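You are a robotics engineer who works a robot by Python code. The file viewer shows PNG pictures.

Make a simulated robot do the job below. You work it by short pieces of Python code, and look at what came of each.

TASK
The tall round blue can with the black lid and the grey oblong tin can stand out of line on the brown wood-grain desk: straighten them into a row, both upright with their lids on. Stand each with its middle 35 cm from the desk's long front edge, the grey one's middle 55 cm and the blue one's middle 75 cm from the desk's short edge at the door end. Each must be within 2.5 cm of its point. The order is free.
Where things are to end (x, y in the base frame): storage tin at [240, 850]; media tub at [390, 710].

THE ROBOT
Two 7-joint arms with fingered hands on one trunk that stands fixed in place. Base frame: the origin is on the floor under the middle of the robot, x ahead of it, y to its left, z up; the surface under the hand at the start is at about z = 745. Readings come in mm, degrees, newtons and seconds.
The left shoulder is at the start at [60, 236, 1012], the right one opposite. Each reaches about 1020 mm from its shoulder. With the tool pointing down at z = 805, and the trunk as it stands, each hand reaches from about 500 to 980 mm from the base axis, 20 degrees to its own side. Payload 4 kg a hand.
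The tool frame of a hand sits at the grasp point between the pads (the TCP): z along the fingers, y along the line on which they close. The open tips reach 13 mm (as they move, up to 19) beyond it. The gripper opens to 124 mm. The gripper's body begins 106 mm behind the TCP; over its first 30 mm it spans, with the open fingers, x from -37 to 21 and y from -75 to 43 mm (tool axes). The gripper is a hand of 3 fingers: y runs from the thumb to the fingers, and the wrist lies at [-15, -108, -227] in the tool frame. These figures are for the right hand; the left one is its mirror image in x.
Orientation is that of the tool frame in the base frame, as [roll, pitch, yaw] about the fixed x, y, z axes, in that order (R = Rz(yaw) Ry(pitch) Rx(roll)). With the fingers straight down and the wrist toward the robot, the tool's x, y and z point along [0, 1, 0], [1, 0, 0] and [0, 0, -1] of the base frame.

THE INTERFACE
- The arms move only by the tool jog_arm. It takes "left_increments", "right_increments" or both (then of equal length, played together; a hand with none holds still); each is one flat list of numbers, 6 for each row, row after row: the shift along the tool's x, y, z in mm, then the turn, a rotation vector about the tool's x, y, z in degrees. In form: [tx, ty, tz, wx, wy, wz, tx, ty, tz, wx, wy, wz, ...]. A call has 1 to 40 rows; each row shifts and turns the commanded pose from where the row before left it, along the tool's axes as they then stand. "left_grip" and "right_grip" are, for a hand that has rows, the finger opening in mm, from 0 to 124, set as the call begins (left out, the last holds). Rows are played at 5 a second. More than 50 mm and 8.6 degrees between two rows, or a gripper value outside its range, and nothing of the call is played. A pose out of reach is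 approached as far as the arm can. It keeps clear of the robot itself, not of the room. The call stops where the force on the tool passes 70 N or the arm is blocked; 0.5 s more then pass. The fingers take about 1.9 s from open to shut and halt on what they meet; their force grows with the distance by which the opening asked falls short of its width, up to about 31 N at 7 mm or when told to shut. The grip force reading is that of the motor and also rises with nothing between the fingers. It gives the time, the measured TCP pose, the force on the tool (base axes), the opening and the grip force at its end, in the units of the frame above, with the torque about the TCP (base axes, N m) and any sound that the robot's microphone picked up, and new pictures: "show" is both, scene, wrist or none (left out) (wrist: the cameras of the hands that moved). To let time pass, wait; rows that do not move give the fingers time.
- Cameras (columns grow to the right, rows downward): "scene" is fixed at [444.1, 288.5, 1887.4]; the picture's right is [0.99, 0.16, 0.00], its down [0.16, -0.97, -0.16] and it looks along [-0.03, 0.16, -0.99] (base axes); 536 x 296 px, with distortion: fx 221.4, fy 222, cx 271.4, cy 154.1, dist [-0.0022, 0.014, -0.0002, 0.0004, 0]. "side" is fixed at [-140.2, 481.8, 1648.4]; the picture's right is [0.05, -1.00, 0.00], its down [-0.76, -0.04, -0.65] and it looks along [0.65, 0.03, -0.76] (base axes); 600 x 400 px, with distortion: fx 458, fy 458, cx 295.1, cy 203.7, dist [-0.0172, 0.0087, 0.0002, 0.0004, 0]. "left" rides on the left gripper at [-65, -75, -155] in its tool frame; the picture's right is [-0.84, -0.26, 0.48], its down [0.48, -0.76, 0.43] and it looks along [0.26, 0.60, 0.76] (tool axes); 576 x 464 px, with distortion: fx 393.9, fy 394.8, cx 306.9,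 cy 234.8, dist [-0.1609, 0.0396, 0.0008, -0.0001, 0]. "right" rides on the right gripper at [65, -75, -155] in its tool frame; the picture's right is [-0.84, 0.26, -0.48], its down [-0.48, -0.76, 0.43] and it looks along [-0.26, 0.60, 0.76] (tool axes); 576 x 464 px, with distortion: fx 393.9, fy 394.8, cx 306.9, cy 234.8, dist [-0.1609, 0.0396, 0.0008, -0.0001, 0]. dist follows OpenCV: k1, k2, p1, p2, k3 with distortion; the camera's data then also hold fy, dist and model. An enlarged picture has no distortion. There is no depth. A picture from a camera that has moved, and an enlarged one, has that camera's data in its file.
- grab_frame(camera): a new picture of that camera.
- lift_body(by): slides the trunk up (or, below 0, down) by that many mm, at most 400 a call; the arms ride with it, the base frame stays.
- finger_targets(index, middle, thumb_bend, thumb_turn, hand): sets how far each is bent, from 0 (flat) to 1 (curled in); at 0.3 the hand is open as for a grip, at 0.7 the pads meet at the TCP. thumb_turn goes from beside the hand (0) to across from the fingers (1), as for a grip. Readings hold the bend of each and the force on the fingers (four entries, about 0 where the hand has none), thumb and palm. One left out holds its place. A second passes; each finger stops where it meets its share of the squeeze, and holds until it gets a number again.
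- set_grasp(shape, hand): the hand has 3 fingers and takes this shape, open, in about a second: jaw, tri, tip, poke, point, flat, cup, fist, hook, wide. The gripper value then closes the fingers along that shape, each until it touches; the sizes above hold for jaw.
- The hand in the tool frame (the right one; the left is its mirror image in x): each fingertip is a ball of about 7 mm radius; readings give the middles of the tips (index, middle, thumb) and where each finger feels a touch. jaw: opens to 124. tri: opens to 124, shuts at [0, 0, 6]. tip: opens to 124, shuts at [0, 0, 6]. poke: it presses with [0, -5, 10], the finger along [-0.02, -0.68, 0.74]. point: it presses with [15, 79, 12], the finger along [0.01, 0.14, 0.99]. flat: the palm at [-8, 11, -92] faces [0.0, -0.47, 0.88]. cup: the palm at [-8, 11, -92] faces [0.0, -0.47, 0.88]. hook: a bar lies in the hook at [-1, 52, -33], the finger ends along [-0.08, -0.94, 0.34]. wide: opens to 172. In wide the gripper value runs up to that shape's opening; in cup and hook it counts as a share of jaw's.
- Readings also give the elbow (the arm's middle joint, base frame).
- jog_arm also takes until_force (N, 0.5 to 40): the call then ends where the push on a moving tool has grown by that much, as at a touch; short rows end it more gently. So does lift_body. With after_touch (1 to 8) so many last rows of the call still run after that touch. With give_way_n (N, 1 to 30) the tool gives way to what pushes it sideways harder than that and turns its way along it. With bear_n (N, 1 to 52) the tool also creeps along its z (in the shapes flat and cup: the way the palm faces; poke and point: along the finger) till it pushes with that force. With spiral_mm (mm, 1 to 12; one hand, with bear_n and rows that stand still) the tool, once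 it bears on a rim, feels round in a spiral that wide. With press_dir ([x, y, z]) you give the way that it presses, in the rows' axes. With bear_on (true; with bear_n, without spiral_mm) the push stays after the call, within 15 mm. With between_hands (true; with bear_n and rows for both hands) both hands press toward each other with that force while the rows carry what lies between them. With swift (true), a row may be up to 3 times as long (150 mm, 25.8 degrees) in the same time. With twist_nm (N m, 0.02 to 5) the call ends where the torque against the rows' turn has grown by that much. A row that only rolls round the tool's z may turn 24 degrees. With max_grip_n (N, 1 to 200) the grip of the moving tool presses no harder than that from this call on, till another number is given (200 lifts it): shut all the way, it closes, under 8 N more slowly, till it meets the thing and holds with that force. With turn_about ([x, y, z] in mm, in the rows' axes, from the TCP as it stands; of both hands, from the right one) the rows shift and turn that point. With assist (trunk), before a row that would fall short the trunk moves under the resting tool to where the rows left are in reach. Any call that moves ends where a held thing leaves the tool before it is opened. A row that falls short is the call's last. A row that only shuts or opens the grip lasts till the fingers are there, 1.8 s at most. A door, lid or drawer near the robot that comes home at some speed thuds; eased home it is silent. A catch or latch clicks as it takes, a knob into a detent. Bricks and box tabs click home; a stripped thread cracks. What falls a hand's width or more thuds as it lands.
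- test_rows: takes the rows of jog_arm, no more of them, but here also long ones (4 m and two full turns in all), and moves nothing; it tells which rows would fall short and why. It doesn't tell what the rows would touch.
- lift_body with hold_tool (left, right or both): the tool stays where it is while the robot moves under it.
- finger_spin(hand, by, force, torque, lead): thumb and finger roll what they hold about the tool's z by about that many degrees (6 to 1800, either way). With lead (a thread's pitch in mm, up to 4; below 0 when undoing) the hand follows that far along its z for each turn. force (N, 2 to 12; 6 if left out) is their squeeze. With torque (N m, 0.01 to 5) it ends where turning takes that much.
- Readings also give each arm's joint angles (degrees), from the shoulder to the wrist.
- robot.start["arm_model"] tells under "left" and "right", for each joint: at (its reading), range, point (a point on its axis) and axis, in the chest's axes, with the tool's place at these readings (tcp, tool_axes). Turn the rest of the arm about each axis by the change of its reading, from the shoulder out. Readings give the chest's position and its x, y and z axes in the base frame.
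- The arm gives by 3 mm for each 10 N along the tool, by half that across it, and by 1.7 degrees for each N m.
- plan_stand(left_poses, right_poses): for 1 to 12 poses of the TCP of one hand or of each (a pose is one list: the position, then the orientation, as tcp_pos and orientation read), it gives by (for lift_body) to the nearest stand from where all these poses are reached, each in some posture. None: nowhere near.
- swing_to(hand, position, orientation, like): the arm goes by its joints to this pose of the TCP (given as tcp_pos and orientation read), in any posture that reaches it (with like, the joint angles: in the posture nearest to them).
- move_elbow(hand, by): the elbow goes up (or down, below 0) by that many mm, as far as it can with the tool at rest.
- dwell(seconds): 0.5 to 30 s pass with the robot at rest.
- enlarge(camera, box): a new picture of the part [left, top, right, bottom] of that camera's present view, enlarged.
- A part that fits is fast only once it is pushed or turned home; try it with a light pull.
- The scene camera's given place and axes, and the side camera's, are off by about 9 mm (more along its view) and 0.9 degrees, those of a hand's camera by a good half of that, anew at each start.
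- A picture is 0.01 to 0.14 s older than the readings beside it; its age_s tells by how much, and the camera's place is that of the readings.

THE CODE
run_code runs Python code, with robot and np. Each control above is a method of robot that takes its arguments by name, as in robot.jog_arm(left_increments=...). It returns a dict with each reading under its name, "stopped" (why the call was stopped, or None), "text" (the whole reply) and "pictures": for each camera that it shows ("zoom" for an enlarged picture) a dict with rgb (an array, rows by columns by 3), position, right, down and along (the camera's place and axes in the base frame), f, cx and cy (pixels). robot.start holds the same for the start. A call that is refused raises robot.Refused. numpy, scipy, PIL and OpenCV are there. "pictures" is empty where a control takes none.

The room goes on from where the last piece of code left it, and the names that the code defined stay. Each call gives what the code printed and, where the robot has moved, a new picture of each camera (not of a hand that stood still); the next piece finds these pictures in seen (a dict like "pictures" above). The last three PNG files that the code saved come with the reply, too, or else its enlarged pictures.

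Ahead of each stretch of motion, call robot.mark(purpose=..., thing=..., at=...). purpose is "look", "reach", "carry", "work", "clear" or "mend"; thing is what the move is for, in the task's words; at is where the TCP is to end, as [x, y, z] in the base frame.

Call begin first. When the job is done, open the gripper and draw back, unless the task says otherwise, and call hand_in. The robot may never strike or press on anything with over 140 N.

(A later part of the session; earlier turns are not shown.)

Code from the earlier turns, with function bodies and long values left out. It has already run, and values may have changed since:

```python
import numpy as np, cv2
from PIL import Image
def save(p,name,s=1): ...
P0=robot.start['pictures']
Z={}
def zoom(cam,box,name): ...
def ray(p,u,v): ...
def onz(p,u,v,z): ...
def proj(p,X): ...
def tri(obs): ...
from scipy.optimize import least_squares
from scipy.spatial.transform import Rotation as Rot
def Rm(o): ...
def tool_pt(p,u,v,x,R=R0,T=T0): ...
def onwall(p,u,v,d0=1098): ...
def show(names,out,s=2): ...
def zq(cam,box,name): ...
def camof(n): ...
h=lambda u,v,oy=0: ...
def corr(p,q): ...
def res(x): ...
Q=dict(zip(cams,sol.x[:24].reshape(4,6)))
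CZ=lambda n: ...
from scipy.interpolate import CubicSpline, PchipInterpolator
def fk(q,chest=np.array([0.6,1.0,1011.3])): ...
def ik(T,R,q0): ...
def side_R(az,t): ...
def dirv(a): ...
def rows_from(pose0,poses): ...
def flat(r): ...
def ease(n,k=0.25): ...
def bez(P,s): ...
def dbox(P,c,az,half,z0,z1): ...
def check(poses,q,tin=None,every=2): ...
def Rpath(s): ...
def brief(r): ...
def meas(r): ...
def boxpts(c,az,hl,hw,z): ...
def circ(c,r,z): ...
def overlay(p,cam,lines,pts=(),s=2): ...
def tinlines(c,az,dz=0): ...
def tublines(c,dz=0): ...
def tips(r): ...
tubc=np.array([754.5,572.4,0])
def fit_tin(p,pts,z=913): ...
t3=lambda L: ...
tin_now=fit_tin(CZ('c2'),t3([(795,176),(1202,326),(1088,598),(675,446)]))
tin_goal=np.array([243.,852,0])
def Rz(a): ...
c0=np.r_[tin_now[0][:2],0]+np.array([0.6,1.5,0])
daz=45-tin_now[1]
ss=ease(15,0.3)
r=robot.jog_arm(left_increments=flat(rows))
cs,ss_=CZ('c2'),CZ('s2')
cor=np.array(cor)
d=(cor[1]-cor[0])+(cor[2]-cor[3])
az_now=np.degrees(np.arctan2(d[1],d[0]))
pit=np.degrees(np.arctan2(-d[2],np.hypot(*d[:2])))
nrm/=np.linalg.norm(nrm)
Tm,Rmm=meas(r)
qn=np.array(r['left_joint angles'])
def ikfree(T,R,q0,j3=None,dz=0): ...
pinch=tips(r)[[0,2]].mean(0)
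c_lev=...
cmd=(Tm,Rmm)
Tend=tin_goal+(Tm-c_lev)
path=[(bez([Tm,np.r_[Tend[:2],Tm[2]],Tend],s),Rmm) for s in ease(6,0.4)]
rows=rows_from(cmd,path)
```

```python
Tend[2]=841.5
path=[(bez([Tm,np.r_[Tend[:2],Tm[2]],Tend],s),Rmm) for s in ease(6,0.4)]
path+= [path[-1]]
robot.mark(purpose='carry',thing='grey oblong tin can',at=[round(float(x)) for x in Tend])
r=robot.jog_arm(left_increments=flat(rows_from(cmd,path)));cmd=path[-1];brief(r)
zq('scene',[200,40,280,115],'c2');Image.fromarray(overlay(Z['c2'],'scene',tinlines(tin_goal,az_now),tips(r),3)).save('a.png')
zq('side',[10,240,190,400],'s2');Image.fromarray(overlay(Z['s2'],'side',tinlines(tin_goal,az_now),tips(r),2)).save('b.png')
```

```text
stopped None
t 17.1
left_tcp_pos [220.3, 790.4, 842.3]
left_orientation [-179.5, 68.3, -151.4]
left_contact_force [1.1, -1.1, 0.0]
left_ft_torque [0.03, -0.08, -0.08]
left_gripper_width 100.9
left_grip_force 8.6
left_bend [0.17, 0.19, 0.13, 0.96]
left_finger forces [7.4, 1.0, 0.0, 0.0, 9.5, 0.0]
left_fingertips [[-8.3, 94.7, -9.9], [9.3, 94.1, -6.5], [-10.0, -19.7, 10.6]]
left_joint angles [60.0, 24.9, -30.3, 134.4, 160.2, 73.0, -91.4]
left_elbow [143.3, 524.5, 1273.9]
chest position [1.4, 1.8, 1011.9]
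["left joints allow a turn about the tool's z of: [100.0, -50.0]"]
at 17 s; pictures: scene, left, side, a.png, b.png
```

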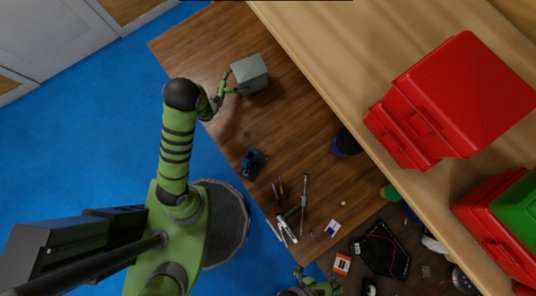

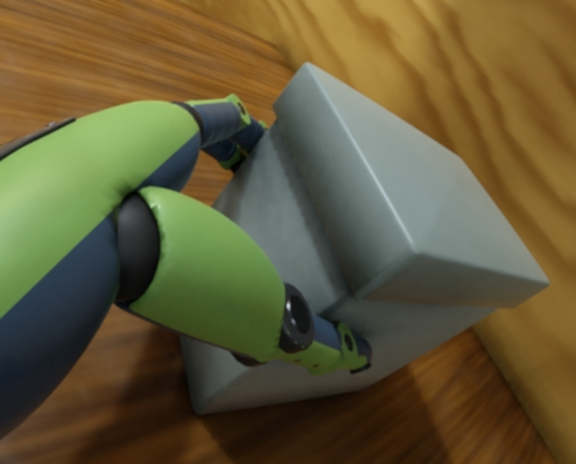

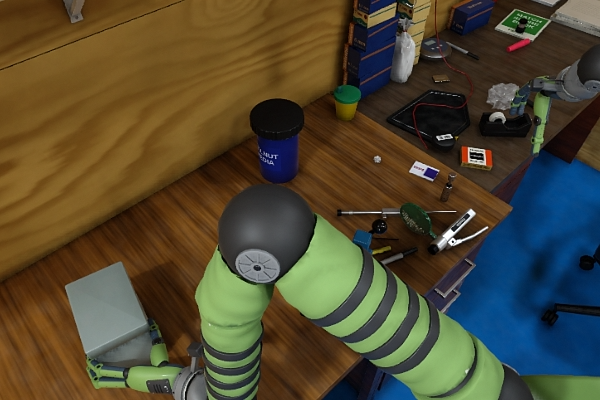

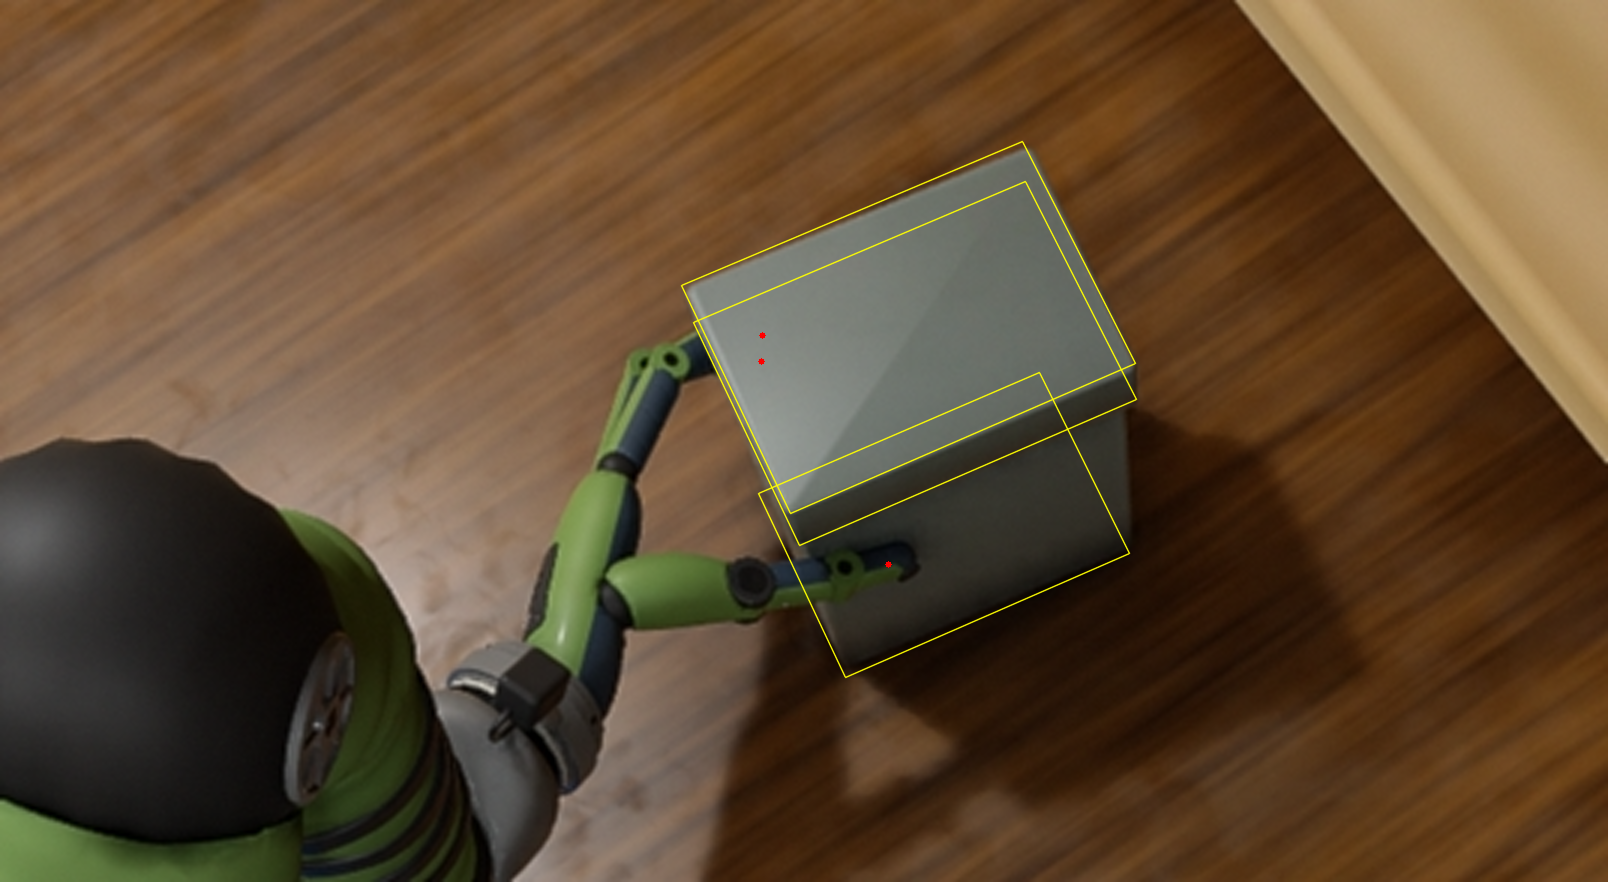

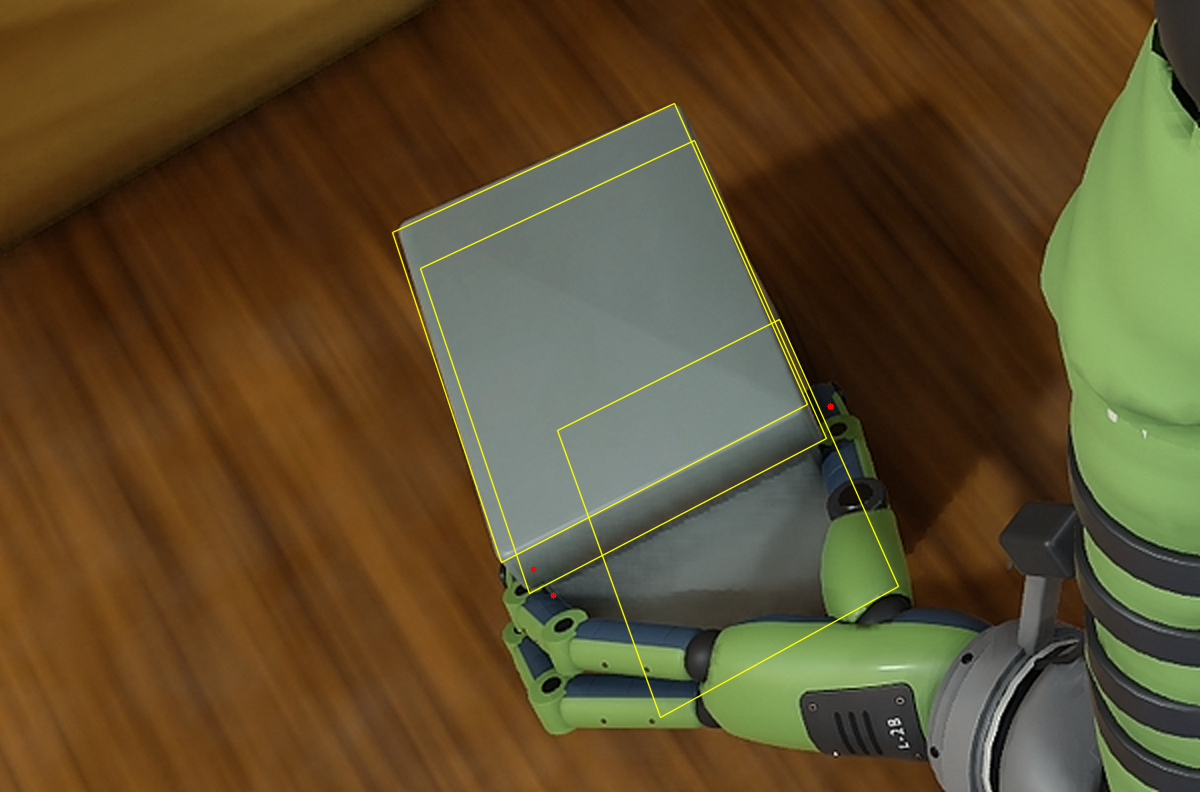

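```python
print(r['left_shape'])
def sR(az,t,roll=0): return side_R(az,t)@Rz(roll)
def dcyl(P,c,rad,z0,z1):
    P=np.atleast_2d(P);e=np.stack([np.hypot(P[:,0]-c[0],P[:,1]-c[1])-rad,np.abs(P[:,2]-(z0+z1)/2)-(z1-z0)/2],1);return np.linalg.norm(np.maximum(e,0),axis=1)+np.minimum(e.max(1),0)
HP=np.array([[-8,93,-11],[8,93,-12],[-9,97,-32],[9,97,-32],[-9,90,-48],[9,90,-48],[-9,84,-63],[12,88,-63],[-10,60,-80],[12,60,-80],[-10,38,-95],[14,38,-95],[0,10,-110],[0,-42,-62],[0,-30,-85],[0,-54,-45],[0,-66,-27],[0,-92,-15],[0,-20,-135],[-65,-75,-155],[10,-65,-175],[15,-108,-227]])
HPr=np.array([7,7,9,9,9,9,10,10,10,10,12,12,20,15,19,9,10,7,30,28,45,48])
def check2(poses,q,tub=None,every=1):
    for i,(T,R) in enumerate(poses):
        q=ikfree(T,R,q);pts=fk(q)[2]
        P=np.vstack([HP@R.T+T,[pts[5]*(1-s)+pts[3]*s for s in(.15,.3,.5,.7,1)]]);rad=np.r_[HPr,45,48,55,60,65]
        dp=min((dbox(P,np.array([328,415]),69.5,[48,22],745,990)-rad).min(),(dbox(P,np.array([328,372]),69.5,[35,35],745,1060)-rad).min())
        dt=min((dbox(P,tin_goal,az_now,[76,55],886,913)-rad).min(),(dbox(P,tin_goal,az_now,[72.5,50.5],745,890)-rad).min())
        db=((dcyl(P,tub,52,745,920)-rad).min(),(dcyl(P,tub,67,918,945)-rad).min()) if tub is not None else (0,0)
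        if i%every==0 or i==len(poses)-1: print(i,T.round(0),q.round(0),'elb',pts[3].round(0),'press %.0f tin %.0f tub %.0f lid %.0f'%(dp,dt,*db))
    return q
Tm,Rmm=meas(r);az0=np.degrees(np.arctan2(Rmm[1,2],Rmm[0,2]));t0=np.degrees(np.arcsin(-Rmm[2,2]));print(az0,t0)
azb,tb,rb=-25,18,5
Rb=sR(azb,tb,rb)
Tb=np.r_[tubc[:2],0]-dirv(azb+90)*3+dirv(azb)*5;Tb[2]=865
Tbpre=Tb-dirv(azb)*75+[0,0,8]
# release and draw back
ax,lat=dirv(az_now),dirv(az_now+90)
rel=[(Tm,Rmm)]*3+[(Tm+lat*3,Rmm),(Tm+lat*8-ax*3,Rmm)]
A=Tm+lat*8-ax*3
way=np.array([A,A+lat*8-ax*30+[0,0,8],A+lat*8-ax*50+[0,0,50],[205,745,955],[330,700,965],[520,655,925],Tbpre])
azs=[az0,az0-3,az0-8,12,0,-15,azb]
u_=np.r_[0,np.cumsum(np.linalg.norm(np.diff(way,axis=0),axis=1)**0.75)];u_/=u_[-1]
sp=CubicSpline(u_,way);sa=PchipInterpolator(u_,azs)
path3=rel+[(sp(s),sR(float(sa(s)),t0+(tb-t0)*s,rb*s)) for s in ease(24,0.2)]
qn=np.array(r['left_joint angles']);q=check2(path3+[(Tb,Rb)],qn,tubc)
rows3=rows_from((Tm,Rmm),path3);print(np.linalg.norm(rows3[:,:3],axis=1).round(0))
print(robot.test_rows(left_increments=flat(rows3))['text'])
tub_goal=np.array([388.,711,0]);azg=5
def tubpose(c,az,dz): return (c+Rz(az-azb)@(Tb-np.r_[tubc[:2],0])+[0,0,dz],sR(az,tb,rb))
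car=[tubpose(tubc+(tub_goal-tubc)*s,azb+(azg-azb)*s,30*(0<s<1)) for s in np.linspace(0,1,7)]
q=check2(car,q)
```

```text
fingers
28.061865824791983 21.699131819545897
0 [220. 790. 842.] [ 60.  25. -30. 134. 160.  73. -92.] elb [ 142.  526. 1274.] press 188 tin -2 tub 461 lid 451
1 [220. 790. 842.] [ 60.  25. -30. 134. 160.  73. -92.] elb [ 142.  526. 1274.] press 188 tin -2 tub 461 lid 451
2 [220. 790. 842.] [ 60.  25. -30. 134. 160.  73. -92.] elb [ 142.  526. 1274.] press 188 tin -2 tub 461 lid 451
3 [219. 793. 842.] [ 60.  25. -30. 134. 160.  73. -91.] elb [ 141.  526. 1273.] press 189 tin 1 tub 463 lid 453
4 [213. 795. 842.] [ 61.  25. -31. 134. 159.  73. -91.] elb [ 140.  528. 1273.] press 192 tin 6 tub 469 lid 459
5 [209. 794. 842.] [ 61.  26. -31. 134. 158.  74. -91.] elb [ 138.  529. 1271.] press 194 tin 7 tub 473 lid 463
6 [199. 790. 842.] [ 63.  26. -32. 134. 155.  75. -90.] elb [ 133.  532. 1270.] press 200 tin 10 tub 484 lid 474
7 [184. 785. 850.] [ 65.  25. -33. 134. 150.  76. -89.] elb [ 124.  530. 1274.] press 211 tin 14 tub 499 lid 488
8 [172. 780. 868.] [ 66.  22. -35. 134. 144.  76. -87.] elb [ 111.  520. 1287.] press 226 tin 15 tub 513 lid 500
9 [168. 773. 894.] [ 67.  18. -36. 135. 138.  75. -86.] elb [  98.  502. 1307.] press 241 tin 13 tub 521 lid 506
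10 [174. 764. 920.] [ 66.  13. -37. 135. 133.  72. -85.] elb [  87.  479. 1328.] press 239 tin 10 tub 517 lid 502
11 [191. 753. 944.] [ 65.   9. -37. 136. 129.  69. -84.] elb [  77.  455. 1345.] press 223 tin 22 tub 504 lid 489
12 [214. 741. 960.] [ 63.   5. -35. 136. 127.  66. -84.] elb [  70.  436. 1357.] press 203 tin 39 tub 486 lid 469
13 [242. 729. 968.] [ 61.   3. -34. 137. 127.  64. -85.] elb [  67.  426. 1363.] press 181 tin 48 tub 463 lid 446
14 [273. 717. 970.] [ 58.   3. -32. 137. 128.  63. -86.] elb [  70.  424. 1364.] press 160 tin 50 tub 435 lid 418
15 [307. 707. 968.] [ 56.   4. -29. 137. 129.  62. -88.] elb [  76.  427. 1362.] press 143 tin 50 tub 406 lid 388
16 [342. 697. 963.] [ 54.   5. -27. 136. 131.  61. -90.] elb [  87.  434. 1358.] press 130 tin 56 tub 375 lid 358
17 [377. 688. 957.] [ 51.   7. -25. 134. 133.  61. -91.] elb [ 100.  442. 1351.] press 126 tin 66 tub 343 lid 327
18 [412. 680. 951.] [ 49.  10. -23. 132. 135.  60. -92.] elb [ 116.  451. 1343.] press 129 tin 82 tub 312 lid 296
19 [447. 672. 943.] [ 47.  13. -21. 130. 136.  60. -93.] elb [ 133.  460. 1334.] press 129 tin 102 tub 281 lid 265
20 [482. 664. 935.] [ 45.  16. -20. 127. 137.  59. -93.] elb [ 152.  468. 1323.] press 113 tin 124 tub 249 lid 234
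21 [516. 656. 926.] [ 44.  19. -18. 124. 138.  59. -94.] elb [ 171.  475. 1311.] press 97 tin 131 tub 218 lid 203
22 [551. 647. 917.] [ 42.  22. -17. 120. 139.  58. -94.] elb [ 191.  481. 1298.] press 85 tin 141 tub 187 lid 172
23 [584. 638. 907.] [ 40.  26. -15. 117. 140.  57. -95.] elb [ 211.  486. 1285.] press 77 tin 156 tub 153 lid 138
24 [617. 628. 897.] [ 39.  29. -14. 113. 141.  56. -95.] elb [ 230.  488. 1270.] press 69 tin 173 tub 121 lid 106
25 [647. 617. 887.] [ 37.  32. -13. 110. 141.  55. -95.] elb [ 248.  489. 1256.] press 67 tin 190 tub 94 lid 80
26 [670. 608. 880.] [ 36.  35. -12. 107. 142.  54. -95.] elb [ 262.  489. 1245.] press 68 tin 206 tub 74 lid 62
27 [685. 602. 875.] [ 35.  36. -12. 105. 142.  54. -96.] elb [ 271.  489. 1237.] press 66 tin 216 tub 62 lid 52
28 [690. 599. 873.] [ 35.  37. -12. 104. 143.  53. -96.] elb [ 274.  488. 1235.] press 64 tin 220 tub 57 lid 49
29 [758. 568. 865.] [ 30.  42. -10.  97. 150.  49. -99.] elb [ 311.  472. 1213.] press 53 tin 284 tub 4 lid 12
[ 0.  0.  0.  3.  6.  4. 11. 17. 23. 27. 29. 30. 31. 31. 34. 35. 36. 37.
 37. 37. 37. 37. 37. 36. 36. 33. 26. 17.  6.]
every row is in reach
left fingertips at the last pose, as now bent (base frame): [[726.0, 688.0, 889.0], [725.0, 688.0, 871.0], [694.0, 577.0, 875.0]]
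0 [758. 568. 865.] [ 30.  42. -10.  97. 150.  49. -99.] elb [ 311.  472. 1213.] press 53 tin 284 tub 0 lid 0
1 [697. 591. 895.] [  31.   34.  -12.  108.  153.   52. -101.] elb [ 272.  471. 1255.] press 54 tin 251 tub 0 lid 0
2 [636. 614. 895.] [  33.   30.  -14.  116.  154.   57. -102.] elb [ 247.  475. 1272.] press 44 tin 216 tub 0 lid 0
3 [576. 638. 895.] [  37.   27.  -17.  122.  155.   61. -103.] elb [ 222.  478. 1284.] press 45 tin 183 tub 0 lid 0
4 [515. 661. 895.] [  40.   24.  -19.  127.  154.   65. -102.] elb [ 200.  482. 1293.] press 62 tin 147 tub 0 lid 0
5 [454. 685. 895.] [  44.   22.  -22.  131.  153.   69. -101.] elb [ 179.  486. 1299.] press 95 tin 85 tub 0 lid 0
6 [393. 708. 865.] [ 50.  26. -24. 133. 152.  76. -99.] elb [ 178.  510. 1277.] press 127 tin 31 tub 0 lid 0
at 17 s; pictures: scene, side
```

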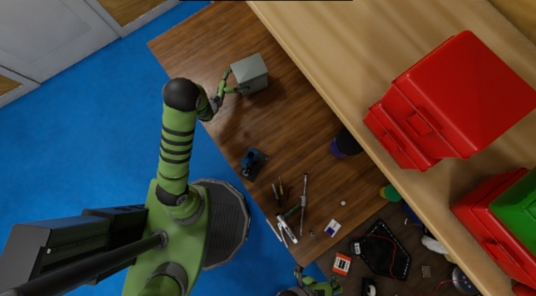

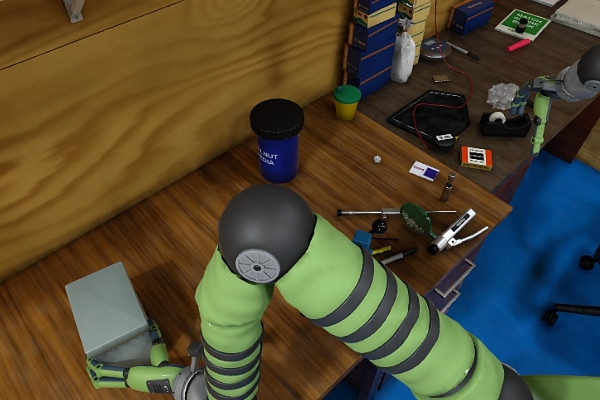

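```python
S0c=corr(P0['side'],Q['side'])
print('knob',tri([(S0c,378,227),(CZ('c_press'),*h(488,1025,588))]),'ram',tri([(S0c,362,237),(CZ('c_press'),*h(462,962,588))]))
A=Tm+lat*6-ax*4
way=np.array([A,A+lat*10-ax*34+[0,0,8],A+lat*10-ax*58+[0,0,52],[195,742,960],[330,700,968],[520,655,925],Tbpre])
u_=np.r_[0,np.cumsum(np.linalg.norm(np.diff(way,axis=0),axis=1)**0.75)];u_/=u_[-1]
sp=CubicSpline(u_,way);sa=PchipInterpolator(u_,azs)
path3=[(Tm+lat*2.5,Rmm),(A,Rmm)]+[(sp(s),sR(float(sa(s)),t0+(tb-t0)*s,rb*s)) for s in ease(24,0.2)]
q=check2(path3[:12],qn,tubc)
rows3=rows_from((Tm,Rmm),path3)
robot.mark(purpose='clear',thing='grey oblong tin can',at=[round(float(x)) for x in way[2]])
r=robot.set_grasp(shape='wide',hand='left');brief(r)
print(robot.test_rows(left_increments=flat(rows3))['text'])
```

```text
knob (array([ 342.9,  364.7, 1036.5]), [np.float64(1.1), np.float64(1.1)]) ram (array([ 322.9,  394. , 1034.2]), [np.float64(0.3), np.float64(0.3)])
0 [219. 792. 842.] [ 60.  25. -30. 134. 160.  73. -91.] elb [ 142.  526. 1273.] press 189 tin 0 tub 463 lid 453
1 [214. 793. 842.] [ 61.  25. -31. 134. 159.  73. -91.] elb [ 140.  527. 1273.] press 191 tin 4 tub 468 lid 458
2 [209. 792. 841.] [ 61.  26. -31. 134. 158.  74. -91.] elb [ 138.  529. 1271.] press 193 tin 5 tub 472 lid 462
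3 [198. 788. 842.] [ 63.  26. -32. 134. 155.  76. -90.] elb [ 133.  532. 1270.] press 200 tin 8 tub 484 lid 474
4 [182. 783. 848.] [ 65.  25. -33. 135. 150.  77. -89.] elb [ 124.  531. 1273.] press 211 tin 15 tub 500 lid 489
5 [168. 777. 866.] [ 67.  23. -35. 135. 144.  77. -87.] elb [ 111.  522. 1285.] press 226 tin 19 tub 516 lid 504
6 [160. 769. 891.] [ 67.  18. -37. 135. 137.  76. -86.] elb [  97.  505. 1305.] press 242 tin 21 tub 526 lid 512
7 [164. 760. 919.] [ 67.  13. -38. 136. 132.  73. -85.] elb [  85.  480. 1327.] press 241 tin 21 tub 526 lid 511
8 [179. 750. 945.] [ 66.   8. -38. 136. 128.  70. -84.] elb [  74.  454. 1346.] press 227 tin 27 tub 516 lid 500
9 [201. 739. 964.] [ 64.   4. -36. 136. 125.  67. -83.] elb [  66.  433. 1359.] press 208 tin 43 tub 498 lid 482
10 [229. 729. 973.] [ 62.   2. -34. 137. 125.  64. -84.] elb [  62.  421. 1366.] press 187 tin 53 tub 475 lid 457
11 [262. 718. 976.] [ 59.   2. -32. 137. 126.  62. -86.] elb [  65.  418. 1367.] press 165 tin 55 tub 446 lid 429
stopped None
t 18.0
left_tcp_pos [221.5, 791.2, 840.9]
left_orientation [180.0, 68.0, -151.7]
left_contact_force [-0.8, -0.9, -1.2]
left_ft_torque [-0.01, 0.0, -0.02]
left_gripper_width 137.4
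left_grip_force 0.0
left_bend [0.15, 0.18, 0.03, 0.96]
left_finger forces [0.1, 0.0, 0.0, 0.0, 0.0, 0.1]
left_fingertips [[-8.2, 98.8, -14.8], [9.3, 96.9, -10.3], [-8.8, -27.6, 10.0]]
left_joint angles [59.9, 24.8, -30.3, 134.4, 160.4, 72.8, -91.6]
left_elbow [143.3, 524.5, 1273.9]
chest position [1.4, 1.9, 1011.8]
[]
every row is in reach
left fingertips at the last pose, as now bent (base frame): [[723.0, 688.0, 890.0], [719.0, 692.0, 873.0], [650.0, 529.0, 867.0]]
at 19 s; pictures: scene, left, side
```

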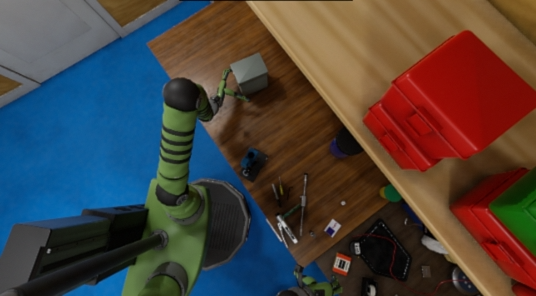

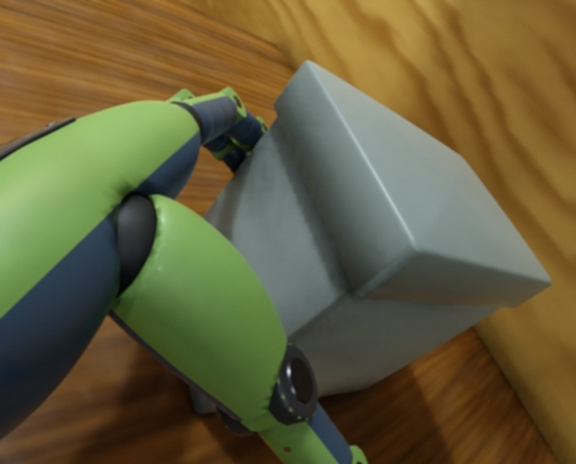

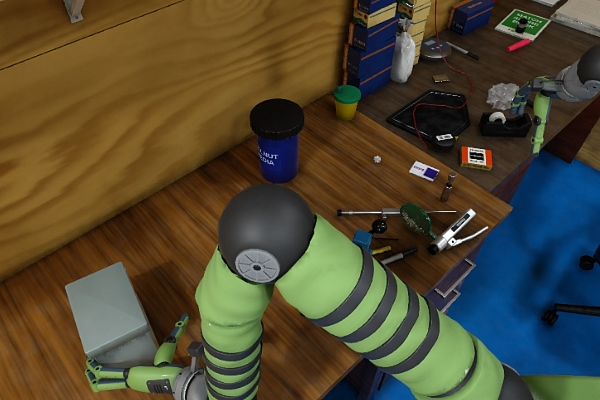

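```python
s_split=u_[2]
pose_s=lambda s:(sp(s),sR(float(sa(s)),t0+(tb-t0)*s,rb*s))
pa=[(Tm+lat*2.5,Rmm),(A,Rmm)]+[pose_s(s*s_split) for s in (0.15,0.38,0.63,0.86,1.0)]
pb=[pose_s(s_split+(1-s_split)*s) for s in ease(20,0.15)]
ra,rb_=rows_from((Tm,Rmm),pa),rows_from(pa[-1],pb)
print(np.linalg.norm(rb_[:,:3],axis=1).max())
t_=robot.test_rows(left_increments=flat(np.vstack([ra,rb_])))['text'];print(t_)
assert 'every row is in reach' in t_
r=robot.jog_arm(left_increments=flat(ra));print(r['stopped'],r['left_tcp_pos'],r['left_contact_force'])
assert r['stopped'] is None
robot.mark(purpose='reach',thing='tall round blue can',at=[round(float(x)) for x in Tb])
r=robot.jog_arm(left_increments=flat(rb_));cmd=pb[-1];brief(r);print(cmd[0])
zq('scene',[290,105,375,180],'c2');Image.fromarray(overlay(Z['c2'],'scene',tublines(tubc),tips(r),3)).save('a.png')
Image.fromarray(overlay(robot.grab_frame(camera='left')['pictures']['left'],'left',tublines(tubc)+[circ(tubc,52,865)],tips(r),2)).save('b.png')
```

```text
36.66183697771173
every row is in reach
left fingertips at the last pose, as now bent (base frame): [[724.0, 688.0, 889.0], [719.0, 692.0, 873.0], [642.0, 526.0, 867.0]]
stopped in row 1 (left hand): the held thing left the tool; the commanded pose is now the measured one [221.2, 791.2, 840.6] [-0.3, -0.2, -0.9]
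Traceback (most recent call last):
  File "code24", line 11, in <module>
    assert r['stopped'] is None
           ^^^^^^^^^^^^^^^^^^^^
AssertionError
at 19 s; pictures: scene, left, side
```

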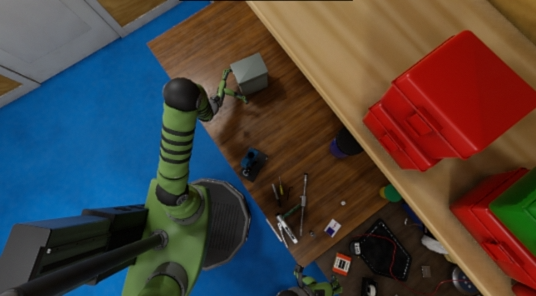

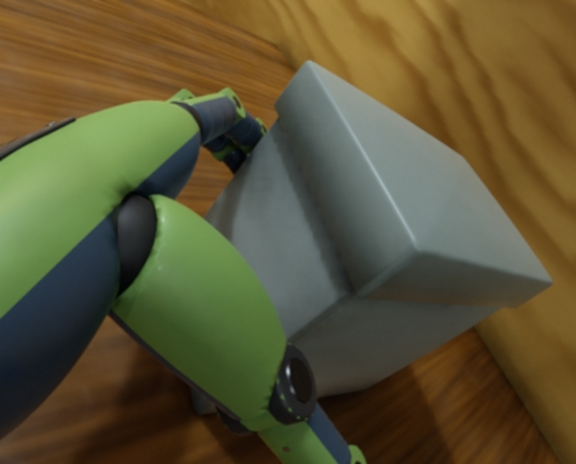

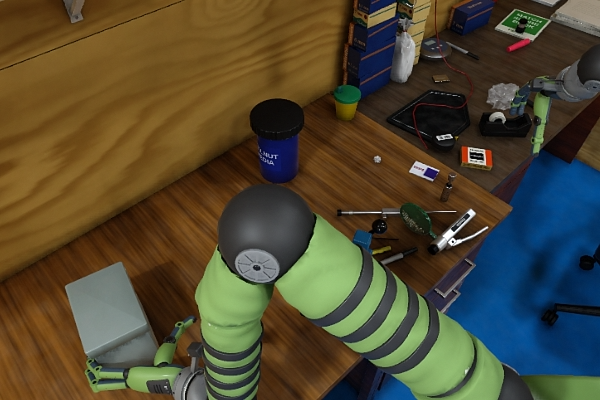

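```python
print(r['left_shape'],r['left_gripper_width'],r['left_fingertips'])
ra=rows_from(meas(r),pa)
robot.mark(purpose='clear',thing='grey oblong tin can',at=[round(float(x)) for x in pa[-1][0]])
r=robot.jog_arm(left_increments=flat(ra));print(r['stopped'],r['left_tcp_pos'],r['left_contact_force'])
assert r['stopped'] is None
robot.mark(purpose='reach',thing='tall round blue can',at=[round(float(x)) for x in Tb])
r=robot.jog_arm(left_increments=flat(rb_));cmd=pb[-1];brief(r);print(cmd[0])
zq('scene',[290,105,375,180],'c2');Image.fromarray(overlay(Z['c2'],'scene',tublines(tubc),tips(r),3)).save('a.png')
Image.fromarray(overlay(robot.grab_frame(camera='left')['pictures']['left'],'left',tublines(tubc)+[circ(tubc,52,865)],tips(r),2)).save('b.png')
```

```text
wide 171.9 [[-7.7, 93.0, -11.6], [9.3, 92.9, -12.7], [0.8, -92.3, -15.0]]
None [159.7, 769.7, 894.2] [1.8, 0.5, 0.1]
stopped None
t 25.8
left_tcp_pos [689.2, 600.5, 875.0]
left_orientation [165.3, 71.8, 139.7]
left_contact_force [0.3, 0.1, -0.2]
left_ft_torque [0.01, 0.0, -0.01]
left_gripper_width 171.9
left_grip_force 0.1
left_bend [0.18, 0.19, 0.43, 0.97]
left_finger forces [0.0, 0.0, 0.0, 0.0, 0.0, 0.0]
left_fingertips [[-7.7, 93.0, -11.6], [9.3, 92.9, -12.7], [0.8, -92.3, -15.0]]
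left_joint angles [34.4, 36.1, -12.7, 104.8, 142.6, 53.9, -94.8]
left_elbow [273.3, 485.5, 1237.0]
chest position [2.0, 2.3, 1010.3]
["left joints allow a turn about the tool's z of: [130.0, -50.0]"]
[689.79 599.26 873.  ]
at 26 s; pictures: scene, left, side, a.png, b.png
```

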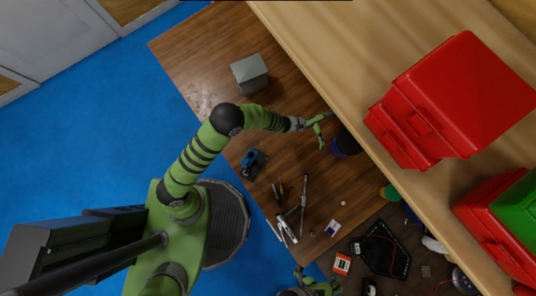

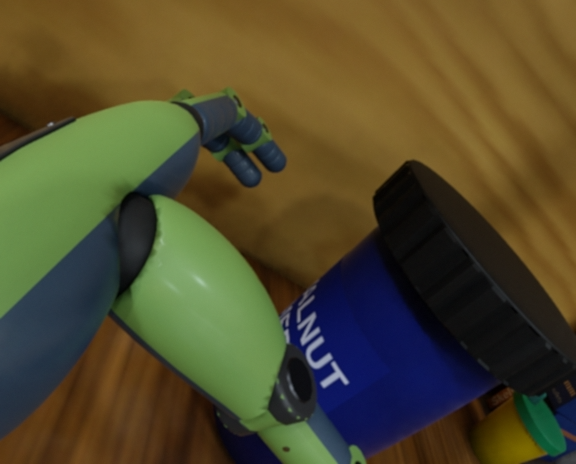

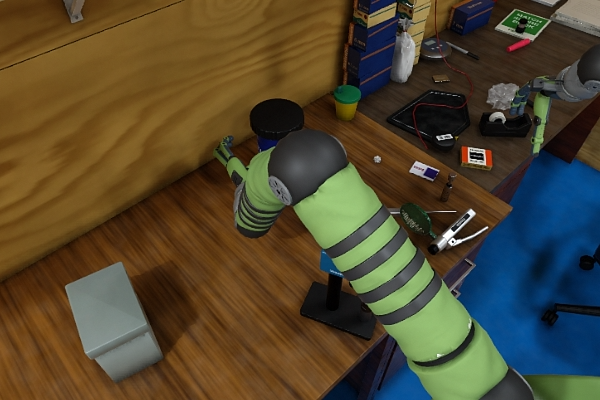

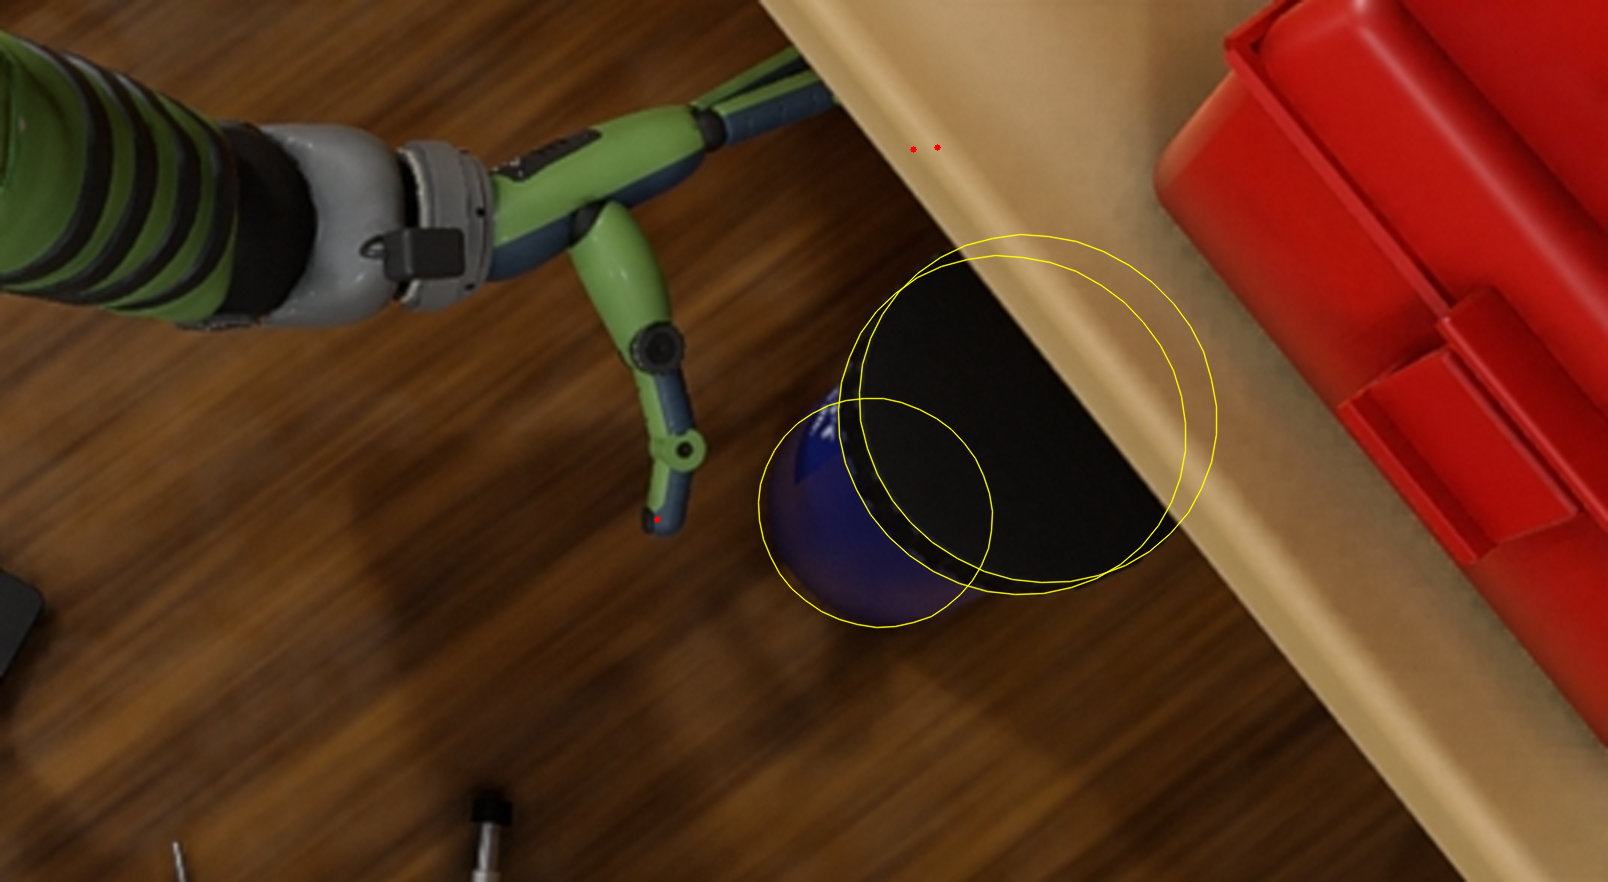

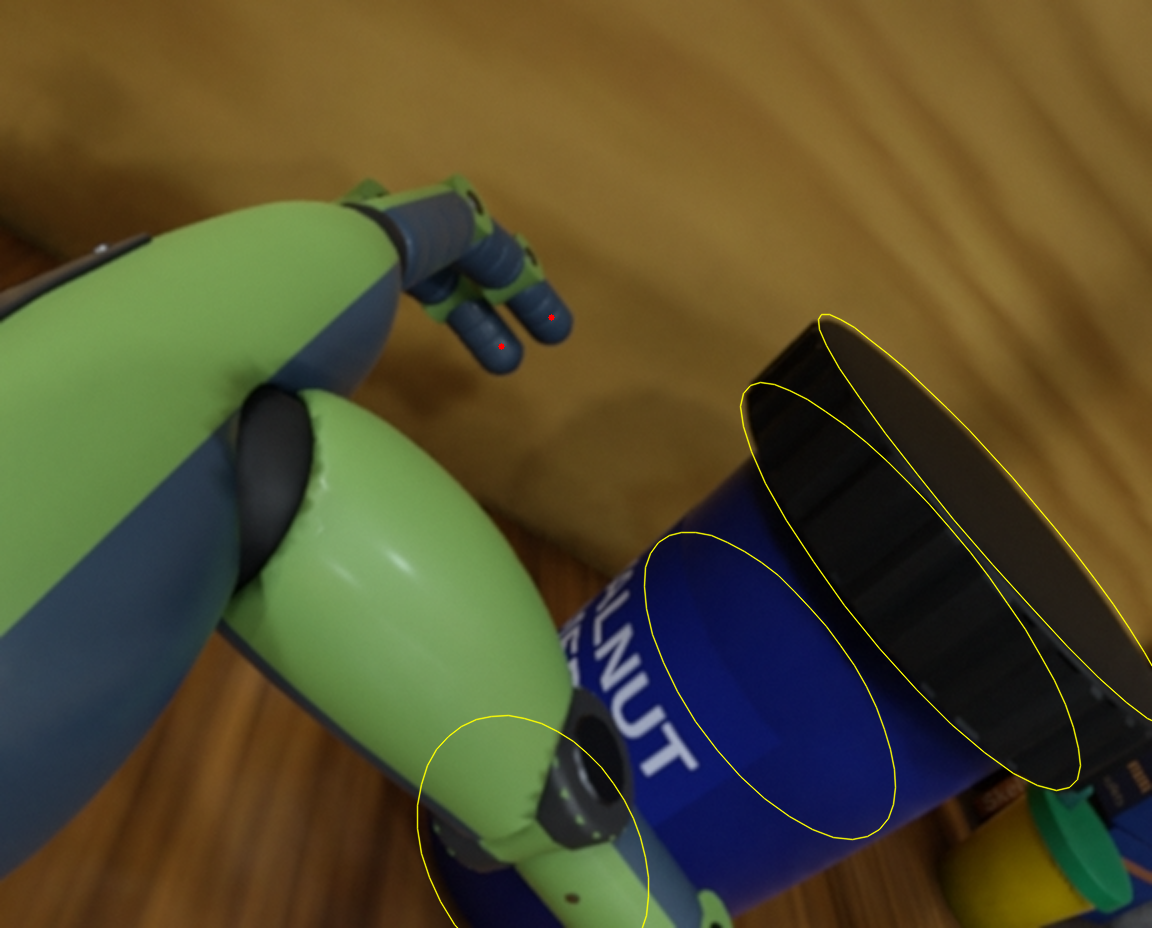

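```python
Tb=np.r_[tubc[:2],0]-dirv(azb+90)*6+dirv(azb)*7;Tb[2]=863
path=[(cmd[0]+(Tb-cmd[0])*s,Rb) for s in ease(7,0.35)]
q=check2(path[-2:],np.array(r['left_joint angles']),tubc)
rows=rows_from(cmd,path)
t_=robot.test_rows(left_increments=flat(rows))['text'];assert 'every row is in reach' in t_,t_
r=robot.jog_arm(left_increments=flat(rows));cmd=path[-1];print(r['stopped'],r['left_tcp_pos'],r['left_contact_force'],r['left_finger forces'])
assert r['stopped'] is None
r=robot.jog_arm(left_increments=[0]*6,left_grip=0);brief(r)
zq('scene',[290,105,375,180],'c2');Image.fromarray(overlay(Z['c2'],'scene',tublines(tubc),tips(r),3)).save('a.png')
Image.fromarray(overlay(robot.grab_frame(camera='left')['pictures']['left'],'left',tublines(tubc)+[circ(tubc,52,865)],tips(r),2)).save('b.png')
```

```text
0 [754. 566. 864.] [ 29.  42. -11.  98. 150.  50. -98.] elb [ 312.  469. 1214.] press 51 tin 284 tub 8 lid 14
1 [758. 564. 863.] [ 29.  42. -11.  98. 150.  49. -99.] elb [ 315.  468. 1213.] press 51 tin 288 tub 4 lid 10
None [759.4, 562.8, 865.6] [0.4, -0.2, 0.3] [0.1, 0.0, 0.0, 0.0, 0.1, 0.0]
stopped None
t 31.3
left_tcp_pos [759.3, 564.6, 866.8]
left_orientation [165.3, 71.8, 139.8]
left_contact_force [0.4, -0.6, 1.6]
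left_ft_torque [-0.01, 0.05, 0.01]
left_gripper_width 95.7
left_grip_force 30.8
left_bend [0.42, 0.42, 0.37, 0.98]
left_finger forces [21.9, 14.0, 0.0, 0.0, 36.0, 0.0]
left_fingertips [[-8.0, 50.6, 4.5], [9.0, 50.2, 5.1], [-0.5, -63.5, 2.9]]
left_joint angles [29.5, 41.2, -10.2, 98.3, 150.6, 49.1, -99.1]
left_elbow [310.6, 470.2, 1214.3]
chest position [2.1, 2.2, 1010.5]
["left joints allow a turn about the tool's z of: [140.0, -340.0]"]
at 31 s; pictures: scene, left, side, a.png, b.png
```

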